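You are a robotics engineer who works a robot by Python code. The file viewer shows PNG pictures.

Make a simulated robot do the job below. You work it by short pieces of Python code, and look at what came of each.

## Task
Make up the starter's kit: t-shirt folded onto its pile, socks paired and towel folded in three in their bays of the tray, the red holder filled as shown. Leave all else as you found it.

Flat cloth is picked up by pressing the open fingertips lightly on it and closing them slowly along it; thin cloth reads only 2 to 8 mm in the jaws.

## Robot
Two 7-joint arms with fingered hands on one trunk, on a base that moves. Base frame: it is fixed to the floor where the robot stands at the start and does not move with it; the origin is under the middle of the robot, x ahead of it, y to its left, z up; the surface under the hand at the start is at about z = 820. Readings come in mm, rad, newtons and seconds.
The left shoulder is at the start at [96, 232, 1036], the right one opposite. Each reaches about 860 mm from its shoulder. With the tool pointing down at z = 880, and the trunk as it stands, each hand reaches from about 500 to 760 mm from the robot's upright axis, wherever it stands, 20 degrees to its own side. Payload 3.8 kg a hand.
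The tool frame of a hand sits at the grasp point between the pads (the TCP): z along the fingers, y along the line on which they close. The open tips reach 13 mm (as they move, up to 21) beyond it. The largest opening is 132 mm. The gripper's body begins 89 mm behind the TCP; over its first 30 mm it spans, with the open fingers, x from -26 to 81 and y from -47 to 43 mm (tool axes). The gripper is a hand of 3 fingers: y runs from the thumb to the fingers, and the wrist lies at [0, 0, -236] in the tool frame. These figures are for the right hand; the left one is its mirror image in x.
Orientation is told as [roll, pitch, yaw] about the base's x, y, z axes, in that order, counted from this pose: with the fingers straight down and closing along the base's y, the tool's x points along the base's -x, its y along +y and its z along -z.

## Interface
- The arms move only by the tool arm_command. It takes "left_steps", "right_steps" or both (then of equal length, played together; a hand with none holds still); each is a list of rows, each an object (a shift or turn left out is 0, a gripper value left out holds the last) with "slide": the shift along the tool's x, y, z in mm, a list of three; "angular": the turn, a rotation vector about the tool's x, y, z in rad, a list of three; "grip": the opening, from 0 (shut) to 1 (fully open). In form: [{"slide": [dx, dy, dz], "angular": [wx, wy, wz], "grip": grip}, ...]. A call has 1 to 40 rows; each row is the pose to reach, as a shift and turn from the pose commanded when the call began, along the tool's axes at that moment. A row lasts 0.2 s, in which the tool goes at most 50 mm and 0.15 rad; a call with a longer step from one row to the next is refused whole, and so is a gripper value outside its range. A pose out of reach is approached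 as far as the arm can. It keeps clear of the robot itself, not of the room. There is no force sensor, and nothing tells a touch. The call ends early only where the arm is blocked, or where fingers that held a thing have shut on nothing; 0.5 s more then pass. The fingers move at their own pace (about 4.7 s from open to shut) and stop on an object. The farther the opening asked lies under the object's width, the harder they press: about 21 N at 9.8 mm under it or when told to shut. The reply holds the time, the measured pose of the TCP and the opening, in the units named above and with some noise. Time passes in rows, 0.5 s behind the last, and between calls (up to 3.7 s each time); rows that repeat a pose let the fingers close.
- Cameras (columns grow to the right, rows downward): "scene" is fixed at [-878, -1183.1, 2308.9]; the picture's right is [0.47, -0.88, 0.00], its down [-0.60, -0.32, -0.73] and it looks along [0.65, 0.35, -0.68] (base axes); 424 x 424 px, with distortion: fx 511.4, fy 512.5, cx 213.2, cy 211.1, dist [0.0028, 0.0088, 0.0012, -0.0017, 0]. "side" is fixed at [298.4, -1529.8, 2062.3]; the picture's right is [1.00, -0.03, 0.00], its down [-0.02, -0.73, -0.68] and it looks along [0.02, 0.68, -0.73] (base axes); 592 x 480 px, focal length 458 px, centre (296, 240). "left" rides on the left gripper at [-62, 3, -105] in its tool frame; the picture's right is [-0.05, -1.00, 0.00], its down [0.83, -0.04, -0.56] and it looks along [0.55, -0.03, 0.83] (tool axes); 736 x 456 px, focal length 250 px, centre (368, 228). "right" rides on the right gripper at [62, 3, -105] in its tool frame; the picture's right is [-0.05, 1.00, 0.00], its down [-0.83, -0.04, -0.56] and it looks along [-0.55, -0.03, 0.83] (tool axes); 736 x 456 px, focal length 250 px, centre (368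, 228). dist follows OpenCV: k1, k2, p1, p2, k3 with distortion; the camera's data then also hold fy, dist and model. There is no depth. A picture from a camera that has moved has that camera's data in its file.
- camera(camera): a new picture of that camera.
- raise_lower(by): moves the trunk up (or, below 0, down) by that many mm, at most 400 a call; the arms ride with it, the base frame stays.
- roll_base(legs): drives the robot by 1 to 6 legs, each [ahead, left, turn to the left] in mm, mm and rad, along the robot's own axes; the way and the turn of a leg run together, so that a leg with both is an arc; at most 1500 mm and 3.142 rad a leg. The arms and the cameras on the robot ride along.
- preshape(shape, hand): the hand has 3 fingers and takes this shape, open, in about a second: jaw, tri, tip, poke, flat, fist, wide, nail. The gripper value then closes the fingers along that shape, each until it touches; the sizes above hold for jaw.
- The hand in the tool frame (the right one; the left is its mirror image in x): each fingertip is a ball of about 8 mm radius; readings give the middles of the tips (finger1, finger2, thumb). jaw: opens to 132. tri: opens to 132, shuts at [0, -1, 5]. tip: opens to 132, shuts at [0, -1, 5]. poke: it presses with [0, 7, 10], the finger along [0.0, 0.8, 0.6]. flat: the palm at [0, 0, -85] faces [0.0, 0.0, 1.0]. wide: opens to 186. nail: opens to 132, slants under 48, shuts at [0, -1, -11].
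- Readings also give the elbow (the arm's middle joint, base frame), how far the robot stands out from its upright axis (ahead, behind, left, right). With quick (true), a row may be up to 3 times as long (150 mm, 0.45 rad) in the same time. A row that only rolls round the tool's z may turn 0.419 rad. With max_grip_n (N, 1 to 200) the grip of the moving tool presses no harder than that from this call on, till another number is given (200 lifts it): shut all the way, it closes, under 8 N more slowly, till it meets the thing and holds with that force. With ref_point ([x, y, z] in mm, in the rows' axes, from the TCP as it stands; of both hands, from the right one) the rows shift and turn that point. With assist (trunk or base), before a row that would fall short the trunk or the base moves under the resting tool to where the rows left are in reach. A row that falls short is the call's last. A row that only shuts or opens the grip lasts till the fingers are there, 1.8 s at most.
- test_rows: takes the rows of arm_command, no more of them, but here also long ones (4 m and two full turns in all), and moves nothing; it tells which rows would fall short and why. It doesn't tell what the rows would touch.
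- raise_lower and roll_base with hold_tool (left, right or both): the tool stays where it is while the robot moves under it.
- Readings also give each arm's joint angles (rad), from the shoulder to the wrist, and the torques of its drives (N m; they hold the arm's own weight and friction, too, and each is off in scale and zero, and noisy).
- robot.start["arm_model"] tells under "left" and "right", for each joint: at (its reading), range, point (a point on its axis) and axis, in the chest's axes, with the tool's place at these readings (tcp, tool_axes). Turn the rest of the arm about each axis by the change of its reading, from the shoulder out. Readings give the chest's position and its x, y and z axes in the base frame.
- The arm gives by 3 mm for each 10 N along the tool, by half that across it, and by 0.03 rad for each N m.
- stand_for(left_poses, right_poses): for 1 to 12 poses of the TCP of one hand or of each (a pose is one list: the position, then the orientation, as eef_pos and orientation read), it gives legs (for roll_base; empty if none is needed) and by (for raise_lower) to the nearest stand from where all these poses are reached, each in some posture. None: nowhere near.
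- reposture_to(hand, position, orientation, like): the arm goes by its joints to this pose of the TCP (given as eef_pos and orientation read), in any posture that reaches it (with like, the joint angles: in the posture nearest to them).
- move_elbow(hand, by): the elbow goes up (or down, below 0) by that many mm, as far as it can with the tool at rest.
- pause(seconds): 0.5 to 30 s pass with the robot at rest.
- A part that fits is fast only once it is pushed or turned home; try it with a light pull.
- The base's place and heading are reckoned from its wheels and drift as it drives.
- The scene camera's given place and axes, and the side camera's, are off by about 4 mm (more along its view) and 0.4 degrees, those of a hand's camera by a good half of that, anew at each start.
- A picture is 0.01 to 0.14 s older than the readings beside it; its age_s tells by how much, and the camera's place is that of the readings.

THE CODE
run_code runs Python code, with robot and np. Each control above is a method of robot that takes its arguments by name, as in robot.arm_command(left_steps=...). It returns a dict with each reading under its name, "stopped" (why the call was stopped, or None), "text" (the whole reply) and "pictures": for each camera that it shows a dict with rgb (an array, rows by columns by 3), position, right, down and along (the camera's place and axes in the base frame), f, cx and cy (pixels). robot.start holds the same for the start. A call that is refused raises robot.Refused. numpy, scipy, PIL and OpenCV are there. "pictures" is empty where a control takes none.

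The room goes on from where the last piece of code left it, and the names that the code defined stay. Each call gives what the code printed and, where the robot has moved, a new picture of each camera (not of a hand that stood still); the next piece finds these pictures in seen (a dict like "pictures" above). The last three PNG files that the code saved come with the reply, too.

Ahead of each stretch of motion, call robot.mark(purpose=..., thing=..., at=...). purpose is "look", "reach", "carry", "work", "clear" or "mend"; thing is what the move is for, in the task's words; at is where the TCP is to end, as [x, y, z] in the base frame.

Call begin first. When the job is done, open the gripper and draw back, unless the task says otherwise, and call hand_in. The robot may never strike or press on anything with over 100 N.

Request:
begin()

```text
The code runs in /workdir/runs/start0.
clock: 0.0
left_eef_pos: [430.5, -73.4, 1045.2]
left_orientation: [-0.003, 0.0, -0.007]
left_width: 131.8
left_shape: jaw
left_fingertips: [[-12.3, 73.4, 5.3], [11.8, 74.2, 5.3], [0.1, -74.5, 3.6]]
left_joint angles: [2.688, 0.602, -1.389, 1.389, -0.993, 1.728, -0.155]
left_joint torques: [14.73, 5.39, 4.46, -2.56, -0.02, -0.06, -0.06]
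left_elbow: [363.0, 212.0, 1218.0]
right_eef_pos: [355.5, -492.1, 1082.9]
right_orientation: [-0.003, 0.004, 0.0]
right_width: 131.8
right_shape: jaw
right_fingertips: [[11.7, 73.9, 4.9], [-12.0, 74.1, 4.1], [0.0, -74.6, 3.6]]
right_joint angles: [1.103, 2.402, -0.351, 1.574, -0.852, 1.838, 1.616]
right_joint torques: [0.55, 7.28, 6.28, -2.92, -0.16, -0.05, 0.27]
right_elbow: [72.9, -482.0, 1223.1]
trunk travel left (down, up): [-320.0, 162.0]
robot x, y, heading: [0.5, 0.8, -0.005]
stands out: [520.0, 280.0, 300.0, 580.0]
chest position: [51.7, 0.0, 1019.9]
chest axes: [[0.8545, 0.0, -0.5194], [0.0, 1.0, 0.0], [0.5194, 0.0, 0.8545]]
at 0 s; pictures: scene, right, left, side
```

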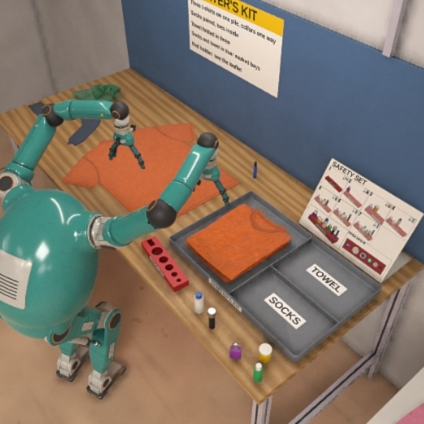

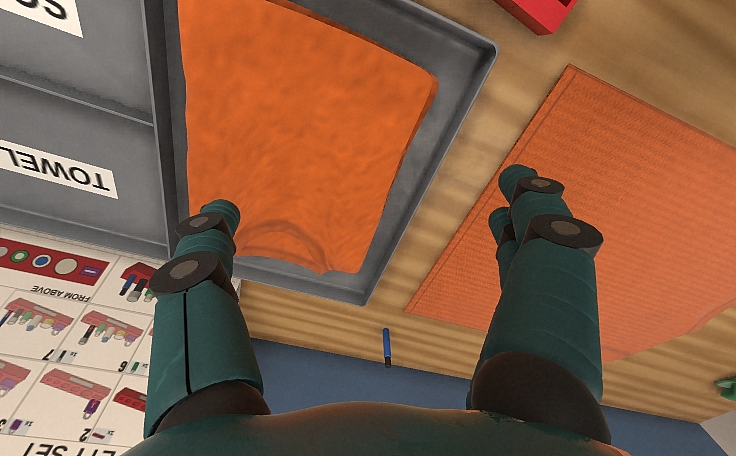

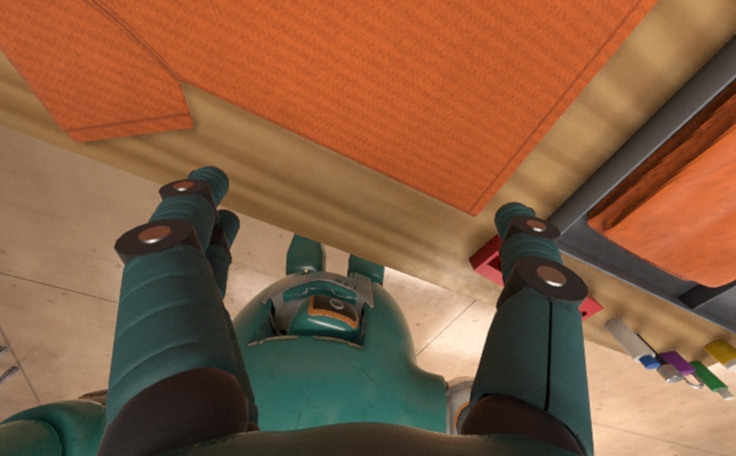

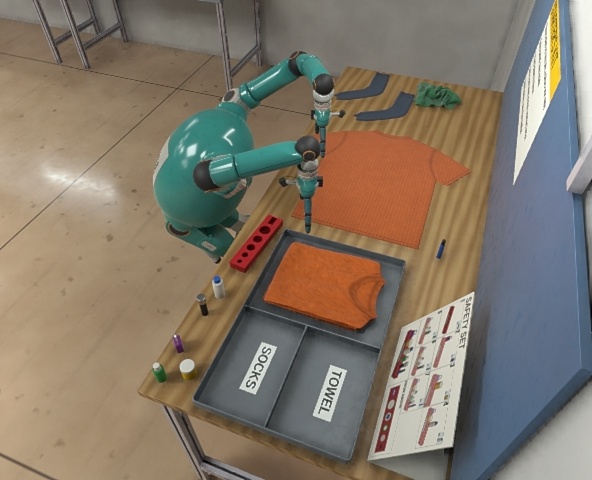

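```python
import numpy as np, cv2, os, json
from PIL import Image
print(os.getcwd())
S=robot.start
print(S.keys())
for k,v in S['pictures'].items():
    print(k,{a:(b if a!='rgb' else b.shape) for a,b in v.items()})
print(S['arm_model'])
def up(img,box,s,name):
    x0,y0,x1,y1=box
    c=img[y0:y1,x0:x1]
    c=cv2.resize(c,None,fx=s,fy=s,interpolation=cv2.INTER_CUBIC)
    Image.fromarray(c).save(name)
P=S['pictures']
up(P['scene']['rgb'],(170,0,300,110),8,'a.png')
up(P['scene']['rgb'],(290,145,424,290),8,'b.png')
up(P['side']['rgb'],(360,280,490,470),6,'c.png')
```

```text
/workdir/runs/start0
dict_keys(['stopped', 'text', 'clock', 'left_eef_pos', 'left_orientation', 'left_width', 'left_shape', 'left_fingertips', 'left_joint angles', 'left_joint torques', 'left_elbow', 'right_eef_pos', 'right_orientation', 'right_width', 'right_shape', 'right_fingertips', 'right_joint angles', 'right_joint torques', 'right_elbow', 'trunk travel left (down, up)', 'robot x, y, heading', 'stands out', 'chest position', 'chest axes', 'pictures', 'arm_model'])
scene {'position': array([ -878. , -1183.1,  2308.9]), 'right': array([ 0.4738, -0.8806,  0.    ]), 'down': array([-0.5988, -0.3221, -0.7333]), 'along': array([ 0.6457,  0.3474, -0.68  ]), 'f': 511.4, 'cx': 213.2, 'cy': 211.1, 'fy': 512.5, 'dist': array([ 0.0028,  0.0088,  0.0012, -0.0017,  0.    ]), 'model': 'radial', 'age_s': 0.094, 'rgb': (424, 424, 3)}
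right {'position': array([ 293.6, -487.4, 1187.6]), 'right': array([ 0.0519,  0.9987, -0.0039]), 'down': array([ 0.8317, -0.041 ,  0.5538]), 'along': array([ 0.5529, -0.0319, -0.8327]), 'f': 250.5, 'cx': 368.0, 'cy': 228.0, 'age_s': 0.115, 'rgb': (456, 736, 3)}
left {'position': array([ 491.5,  -70.6, 1149.8]), 'right': array([ 0.0443, -0.999 ,  0.0027]), 'down': array([-0.8317, -0.0354,  0.5542]), 'along': array([-0.5535, -0.0267, -0.8324]), 'f': 250.5, 'cx': 368.0, 'cy': 228.0, 'age_s': 0.103, 'rgb': (456, 736, 3)}
side {'position': array([  298.4, -1529.8,  2062.3]), 'right': array([ 0.9995, -0.0318,  0.    ]), 'down': array([-0.0231, -0.7283, -0.6849]), 'along': array([ 0.0218,  0.6845, -0.7287]), 'f': 458.0, 'cx': 296.0, 'cy': 240.0, 'age_s': 0.099, 'rgb': (480, 592, 3)}
{'left': {'at': [2.68763, 0.60144, -1.38911, 1.38998, -0.99379, 1.72753, -0.15481], 'range': [[-1.15192, 2.96706], [-0.40143, 2.56563], [-2.56563, 2.56563], [0.03491, 2.51327], [-2.86234, 2.86234], [-2.00713, 2.00713], [-3.00197, 3.00197]], 'point': [[20.0, 173.9, 0.0], [28.9, 231.5, 37.0], [69.4, 234.4, 124.8], [162.9, 211.6, 331.1], [179.2, 124.8, 377.3], [187.6, -72.8, 420.1], [216.2, -73.0, 373.1]], 'axis': [[0.0, -0.9553, -0.2955], [-0.8987, -0.1296, 0.4189], [-0.4187, -0.03, -0.9076], [0.9075, -0.0517, -0.4169], [-0.0414, 0.9766, -0.2113], [0.8454, 0.147, 0.5135], [-0.5195, 0.003, 0.8545]], 'slides': [False, False, False, False, False, False, False], 'tcp': [310.4, -73.5, 218.1], 'tool_axes': [[-0.8544, 0.0074, -0.5195], [0.0078, 1.0, 0.0013], [0.5195, -0.003, -0.8545]]}, 'right': {'at': [1.10392, 2.40157, -0.35081, 1.57429, -0.85102, 1.83748, 1.61548], 'range': [[-1.15192, 2.96706], [-0.40143, 2.56563], [-2.56563, 2.56563], [0.03491, 2.51327], [-2.86234, 2.86234], [-2.00713, 2.00713], [-3.00197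, 3.00197]], 'point': [[20.0, -173.9, 0.0], [38.2, -239.6, 10.7], [-5.5, -312.8, 56.4], [-87.2, -482.3, 184.5], [-34.9, -500.4, 267.4], [104.6, -491.3, 413.8], [133.0, -491.5, 366.7]], 'axis': [[0.0, -0.9553, 0.2955], [-0.4502, -0.2639, -0.8531], [-0.452, -0.7566, 0.4725], [-0.5685, 0.6526, 0.501], [0.689, 0.0448, 0.7234], [-0.0366, 0.999, -0.027], [0.5166, -0.0042, -0.8562]], 'slides': [False, False, False, False, False, False, False], 'tcp': [226.7, -492.3, 211.5], 'tool_axes': [[-0.8562, -0.0006, -0.5166], [0.0017, 1.0, -0.0039], [0.5166, -0.0042, -0.8562]]}}
at 0 s; pictures: a.png, b.png, c.png
```

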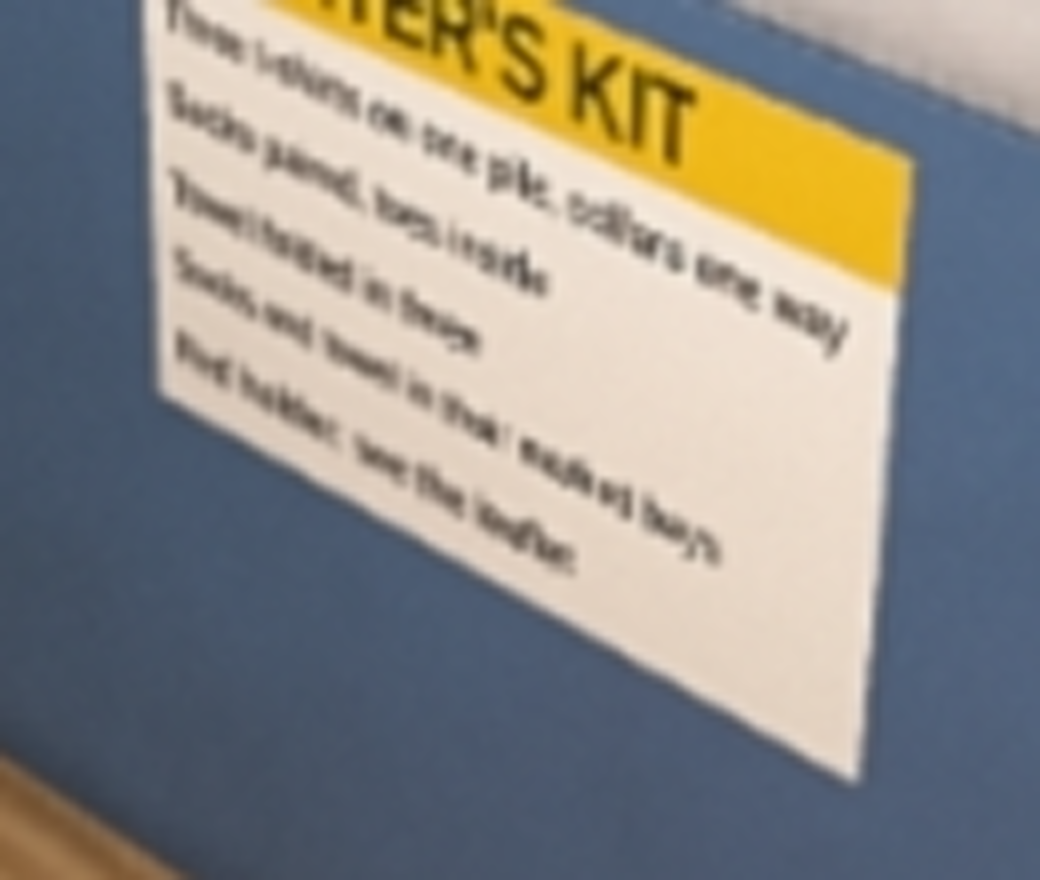

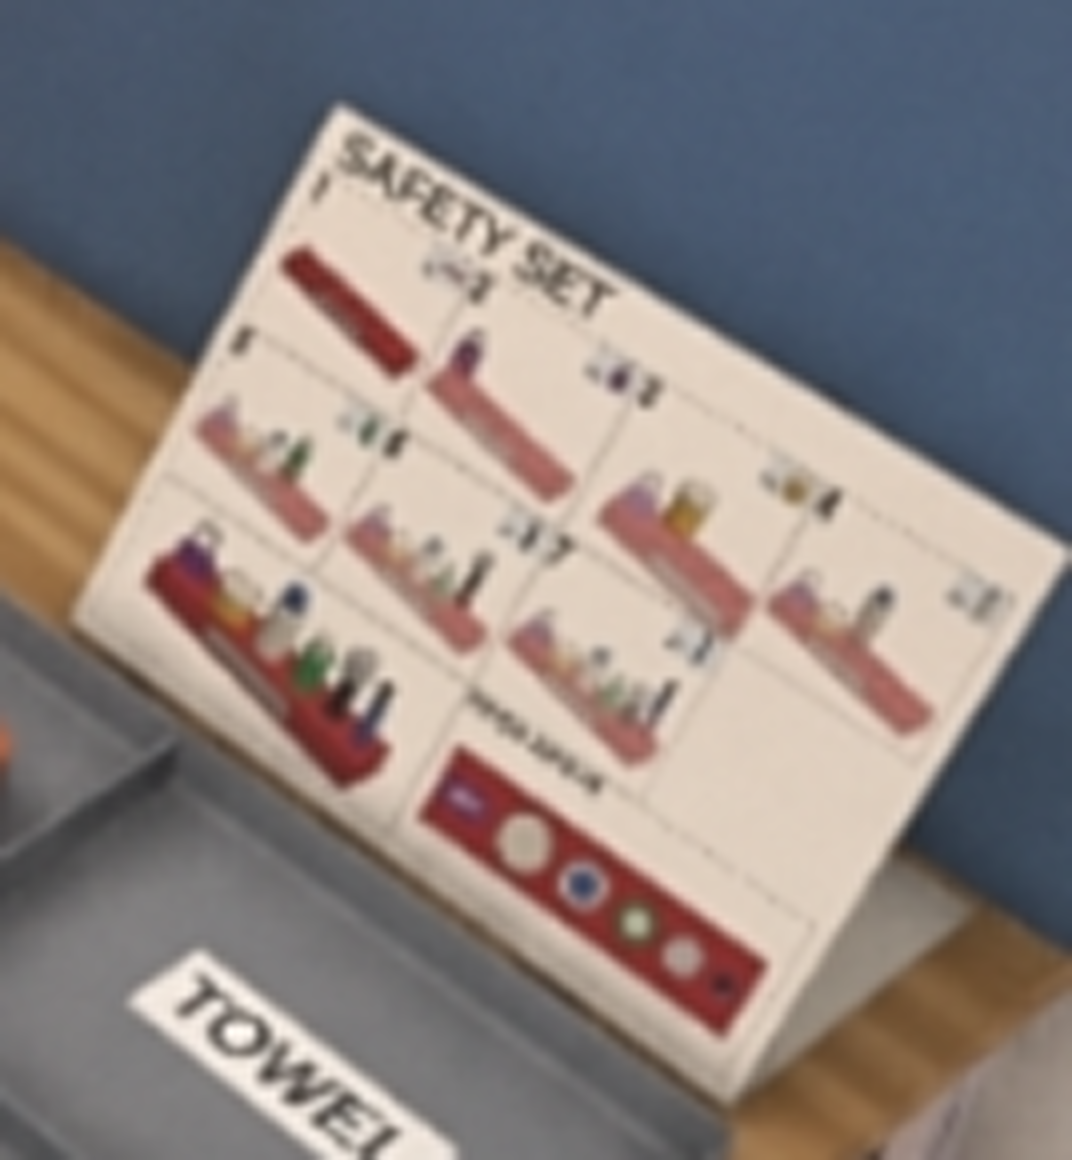

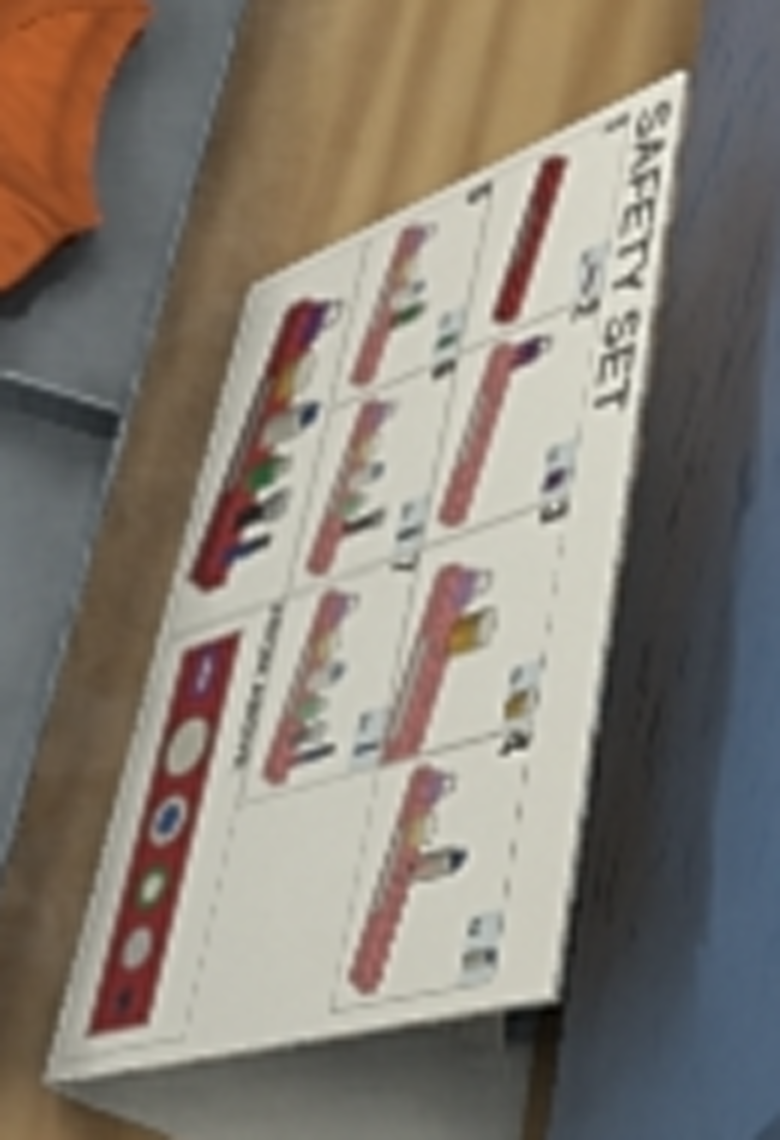

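```python
from scipy.spatial.transform import Rotation as Rot
def proj(c,X):
    X=np.asarray(X,float); d=X-c['position']
    z=d@c['along']; x=d@c['right']/z; y=d@c['down']/z
    if 'dist' in c and c.get('dist') is not None:
        k1,k2,p1,p2,k3=c['dist']; r2=x*x+y*y
        rad=1+k1*r2+k2*r2**2+k3*r2**3
        x,y=x*rad+2*p1*x*y+p2*(r2+2*x*x), y*rad+p1*(r2+2*y*y)+2*p2*x*y
    u=c['cx']+c['f']*x; v=c['cy']+c.get('fy',c['f'])*y
    u=np.where(z>1,u,-1e4); v=np.where(z>1,v,-1e4)
    return np.stack([u,v],-1)
def ray(c,u,v):
    x=(u-c['cx'])/c['f']; y=(v-c['cy'])/c.get('fy',c['f'])
    if 'dist' in c and c.get('dist') is not None:
        k1,k2,p1,p2,k3=c['dist']; x0,y0=x,y
        for _ in range(8):
            r2=x*x+y*y; rad=1+k1*r2+k2*r2**2+k3*r2**3
            x,y=(x0-(2*p1*x*y+p2*(r2+2*x*x)))/rad,(y0-(p1*(r2+2*y*y)+2*p2*x*y))/rad
    d=c['along']+x*c['right']+y*c['down']
    return d/np.linalg.norm(d)
def hit(c,u,v,z=820):
    d=ray(c,u,v); t=(z-c['position'][2])/d[2]
    return c['position']+t*d
def tri(obs):
    A=np.zeros((3,3));b=np.zeros(3)
    for c,u,v in obs:
        d=ray(c,u,v); M=np.eye(3)-np.outer(d,d); A+=M; b+=M@c['position']
    X=np.linalg.solve(A,b)
    res=[np.linalg.norm(np.cross(X-c['position'],ray(c,u,v))) for c,u,v in obs]
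    return X,np.round(res,1)
def ortho(c,xr,yr,z=820,s=1.0,name=None,grid=100,pts=None,proj_=None):
    # picture: up = +x, left = +y
    xs=np.arange(xr[1],xr[0],-1/s); ys=np.arange(yr[1],yr[0],-1/s)
    X,Y=np.meshgrid(xs,ys,indexing='ij')
    uv=proj(c,np.stack([X,Y,np.full_like(X,z)],-1)).astype(np.float32)
    im=cv2.remap(c['rgb'],uv[...,0],uv[...,1],cv2.INTER_CUBIC)
    im=np.ascontiguousarray(im)
    if grid:
        ov=im.copy()
        for gx in range(int(np.ceil(xr[0]/grid))*grid,int(xr[1])+1,grid):
            r=int(round((xr[1]-gx)*s)); cv2.line(ov,(0,r),(im.shape[1],r),(255,255,255),1)
        for gy in range(int(np.ceil(yr[0]/grid))*grid,int(yr[1])+1,grid):
            q=int(round((yr[1]-gy)*s)); cv2.line(ov,(q,0),(q,im.shape[0]),(255,255,255),1)
        im=cv2.addWeighted(im,0.7,ov,0.3,0)
        for gx in range(int(np.ceil(xr[0]/grid))*grid,int(xr[1])+1,grid):
            r=int(round((xr[1]-gx)*s)); cv2.putText(im,str(gx),(2,r-2),cv2.FONT_HERSHEY_SIMPLEX,0.45,(255,255,0),1,cv2.LINE_AA)
        for gy in range(int(np.ceil(yr[0]/grid))*grid,int(yr[1])+1,grid):
            q=int(round((yr[1]-gy)*s)); cv2.putText(im,str(gy),(q+2,12),cv2.FONT_HERSHEY_SIMPLEX,0.45,(255,255,0),1,cv2.LINE_AA)
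    if pts is not None:
        for p in pts:
            cv2.drawMarker(im,(int(round((yr[1]-p[1])*s)),int(round((xr[1]-p[0])*s))),(0,255,255),cv2.MARKER_CROSS,10,1)
    if name: Image.fromarray(im).save(name)
    return im
def snap(cam,n=1):
    acc=None
    for i in range(n):
        r=robot.camera(camera=cam); c=dict(r['pictures'][cam])
        acc=c['rgb'].astype(np.float32) if acc is None else acc+c['rgb']
    c['rgb']=(acc/n+0.5).astype(np.uint8)
    return c
t=robot.camera(camera='side'); print(t['text'])
side0=snap('side',6); scene0=snap('scene',6)
t=robot.camera(camera='side'); print(t['text'])
ortho(side0,(-200,1300),(-1300,1100),s=0.65,name='a.png')
ortho(scene0,(-200,1300),(-1300,1100),s=0.65,name='b.png')
```

```text
taken
taken
at 0 s; pictures: a.png, b.png
```

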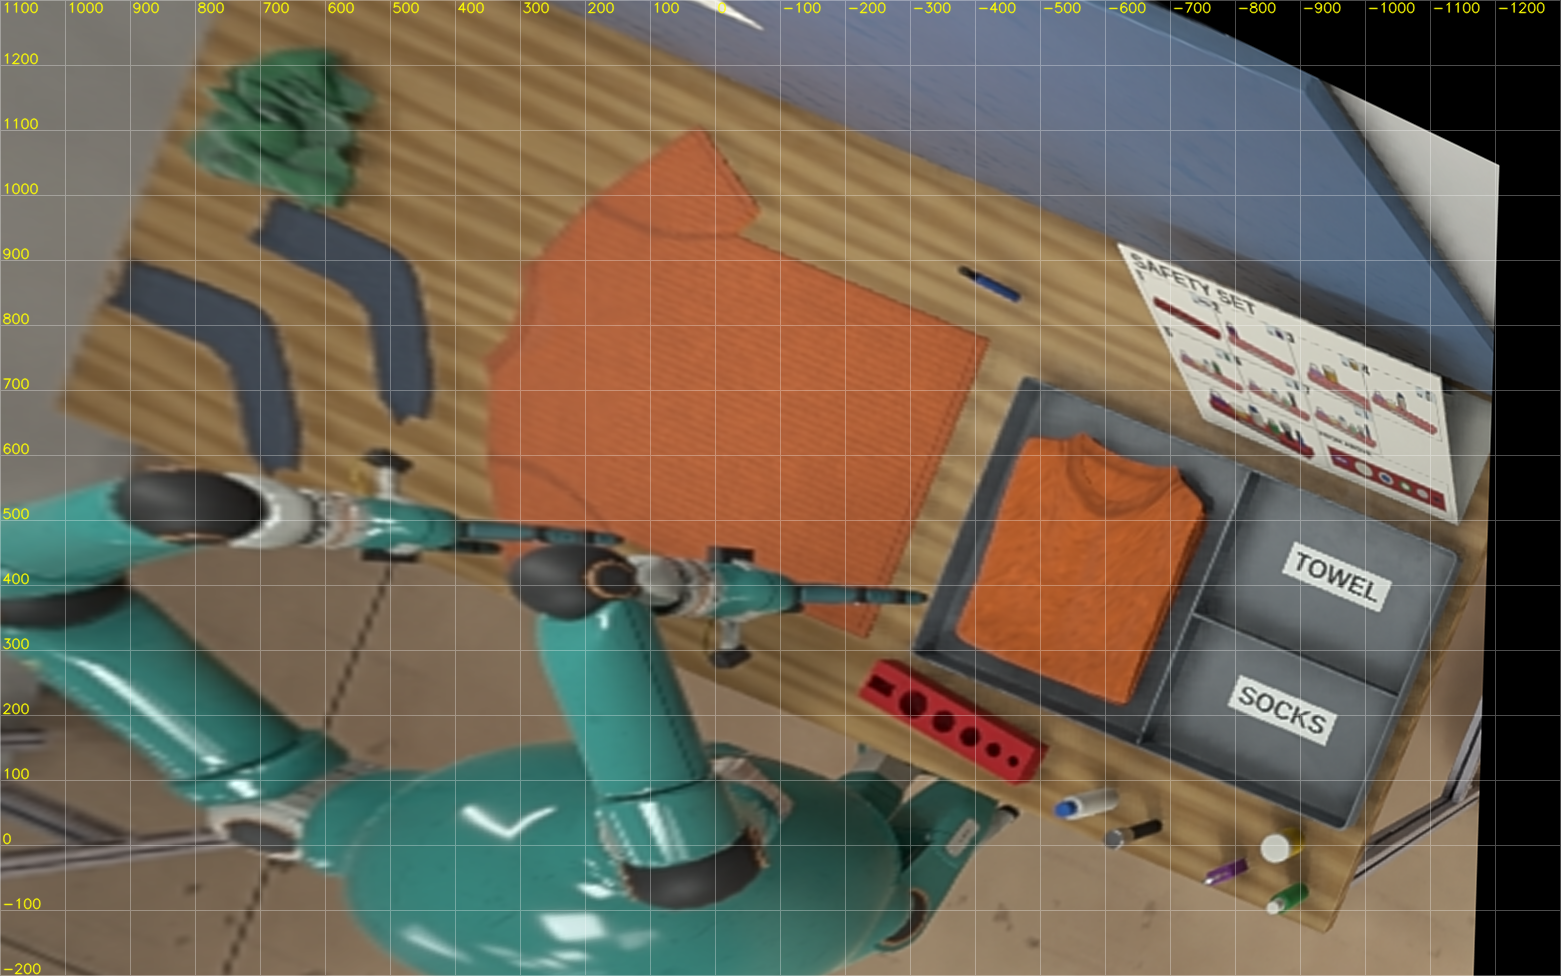

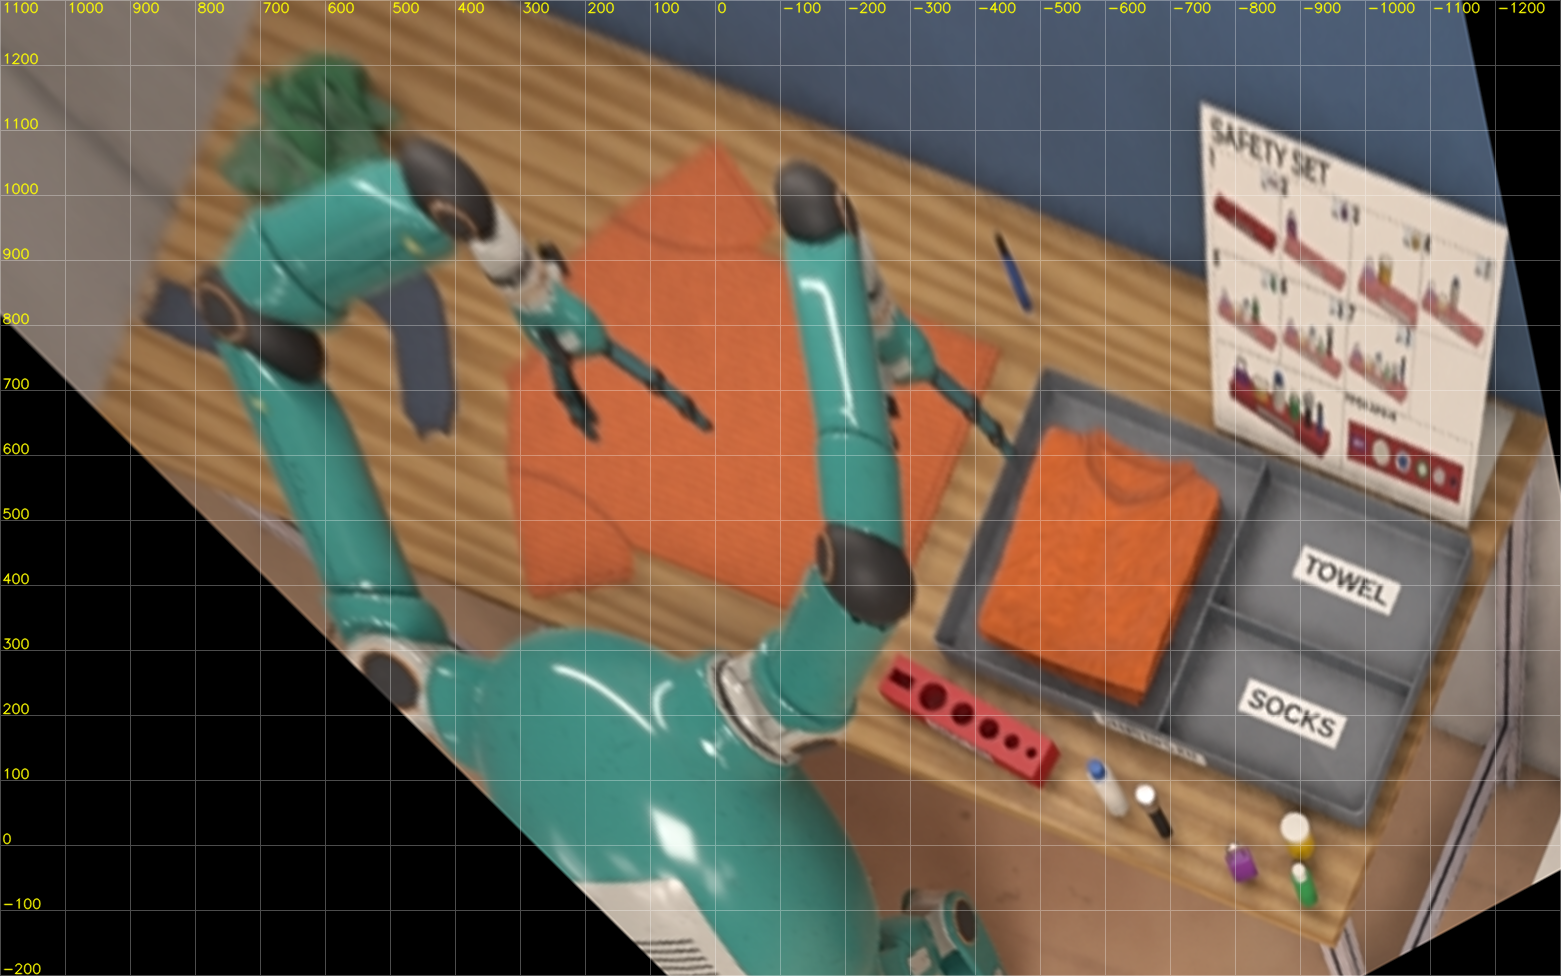

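```python
left0=snap('left',4); right0=snap('right',4)
def zoom(c,box,s,name,step=10,pts=None):
    x0,y0,x1,y1=box
    img=c['rgb']
    W=int((x1-x0)*s);H=int((y1-y0)*s)
    # pixel coordinate u (index of pixel centre)= x0 + col/s
    M=np.array([[1/s,0,x0],[0,1/s,y0]],np.float32)
    im=cv2.warpAffine(img,M,(W,H),flags=cv2.INTER_CUBIC|cv2.WARP_INVERSE_MAP)
    im=np.ascontiguousarray(im)
    if step:
        for gx in range(int(np.ceil(x0/step))*step,int(x1),step):
            q=int((gx-x0)*s); cv2.line(im,(q,0),(q,8),(255,255,0),1); cv2.putText(im,str(gx),(q+2,18),cv2.FONT_HERSHEY_SIMPLEX,0.4,(255,255,0),1,cv2.LINE_AA)
        for gy in range(int(np.ceil(y0/step))*step,int(y1),step):
            q=int((gy-y0)*s); cv2.line(im,(0,q),(8,q),(255,255,0),1); cv2.putText(im,str(gy),(10,q+4),cv2.FONT_HERSHEY_SIMPLEX,0.4,(255,255,0),1,cv2.LINE_AA)
    if pts is not None:
        for p in pts:
            u,v=proj(c,p)
            cv2.drawMarker(im,(int(round((u-x0)*s)),int(round((v-y0)*s))),(0,255,255),cv2.MARKER_CROSS,10,1)
    if name: Image.fromarray(im).save(name)
    return im
zoom(side0,(130,200,430,470),4,'a.png',20)
zoom(side0,(270,50,520,270),5,'b.png',20)
zoom(scene0,(130,160,400,410),4,'c.png',20)
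```

```text
at 0 s; pictures: a.png, b.png, c.png
```

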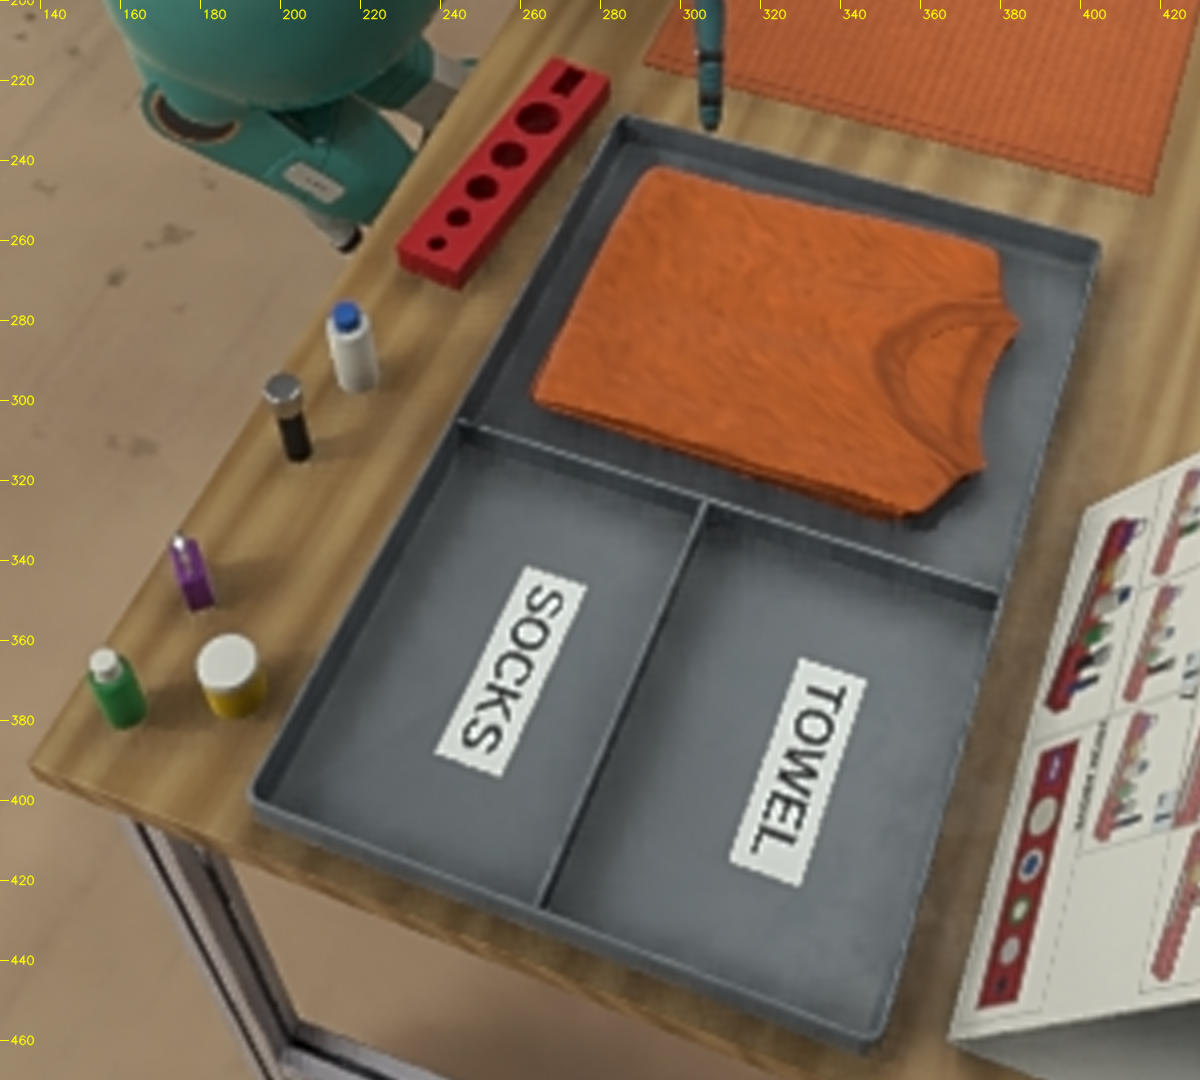

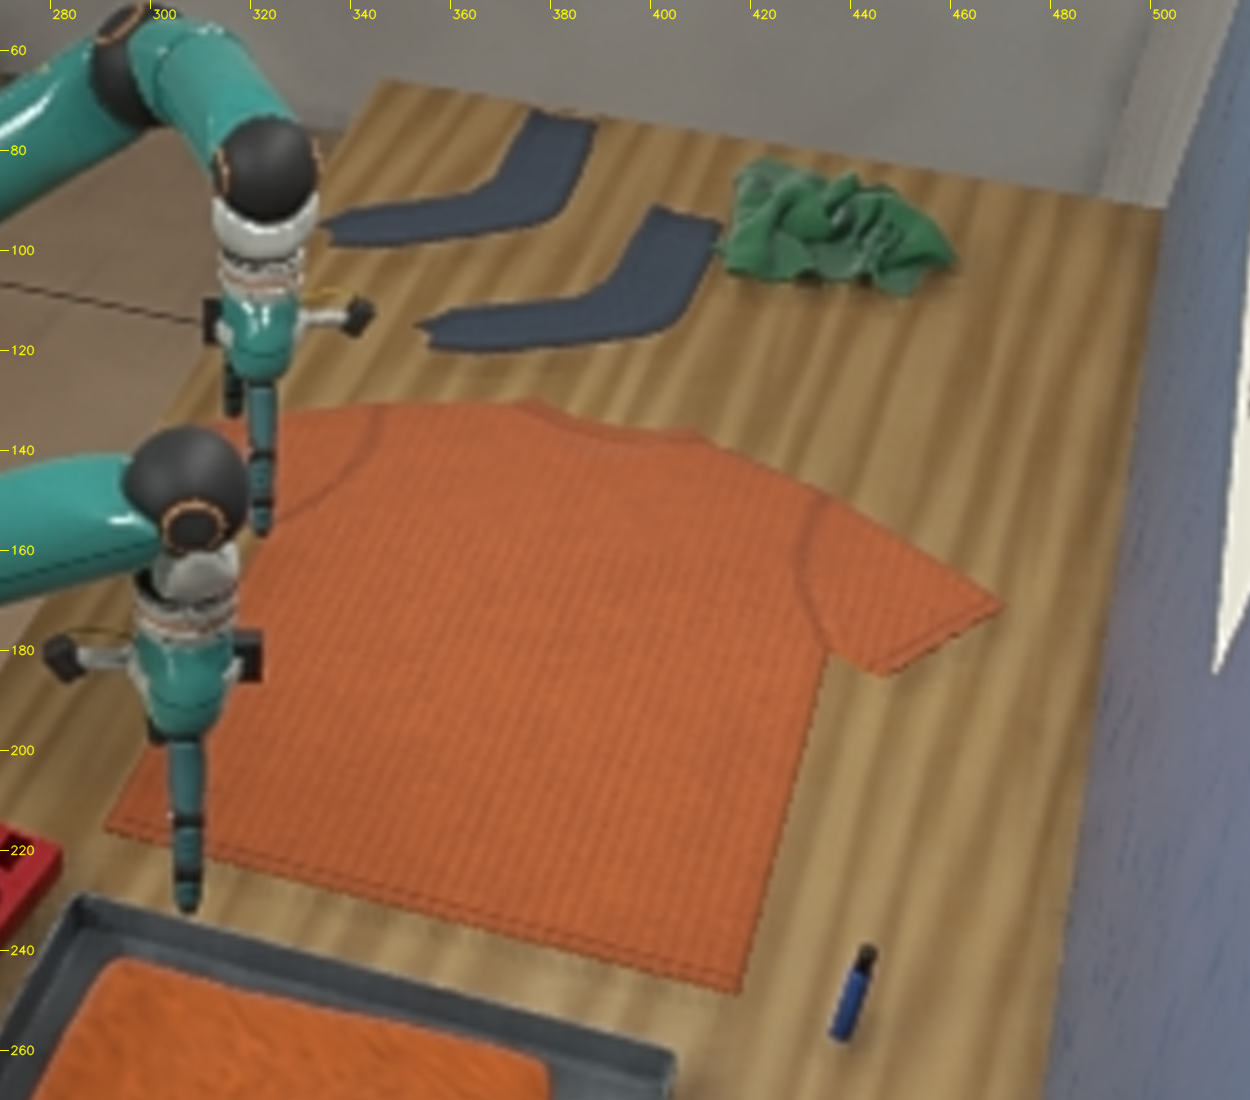

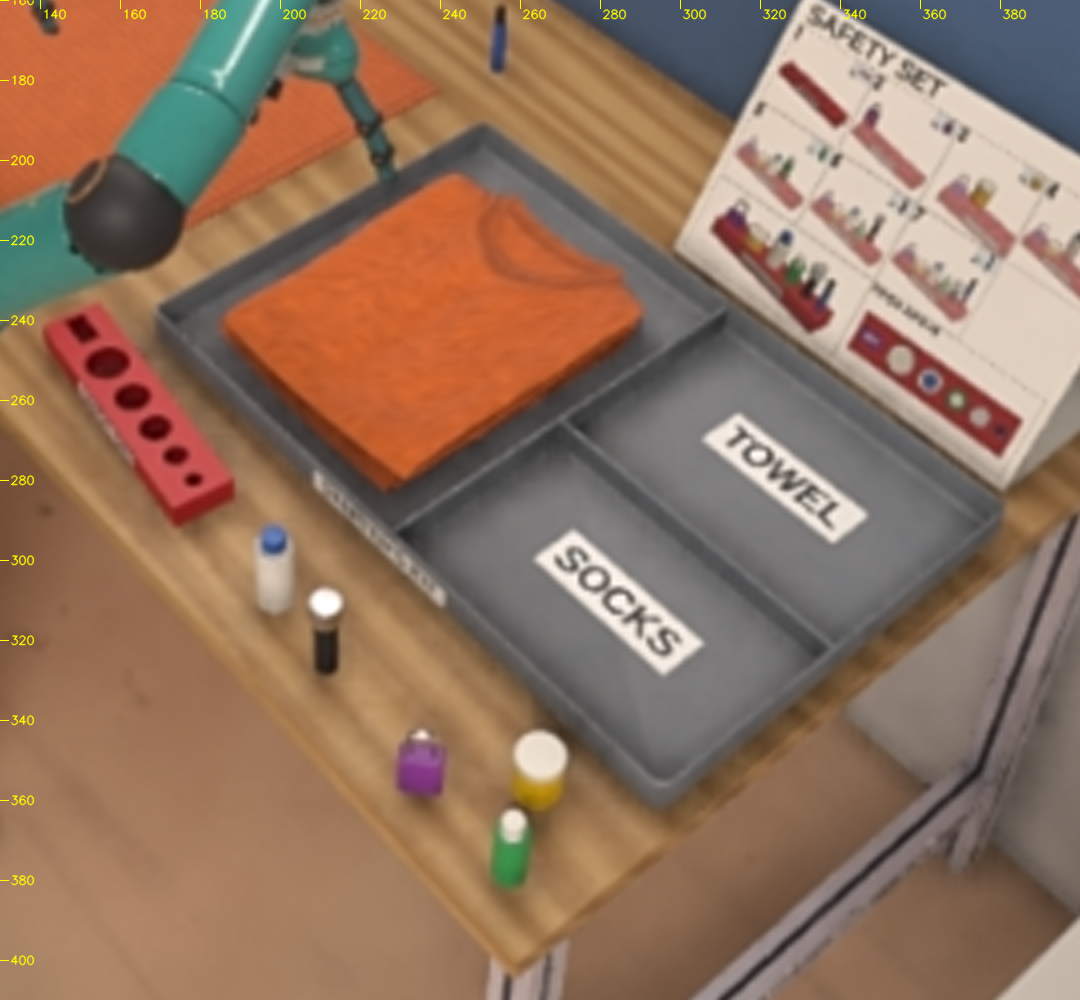

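```python
zoom(scene0,(0,60,270,250),5,'a.png',20)
zoom(right0,(0,0,736,456),2,'b.png',50)
zoom(left0,(0,0,736,456),2,'c.png',50)
```

```text
at 0 s; pictures: a.png, b.png, c.png
```

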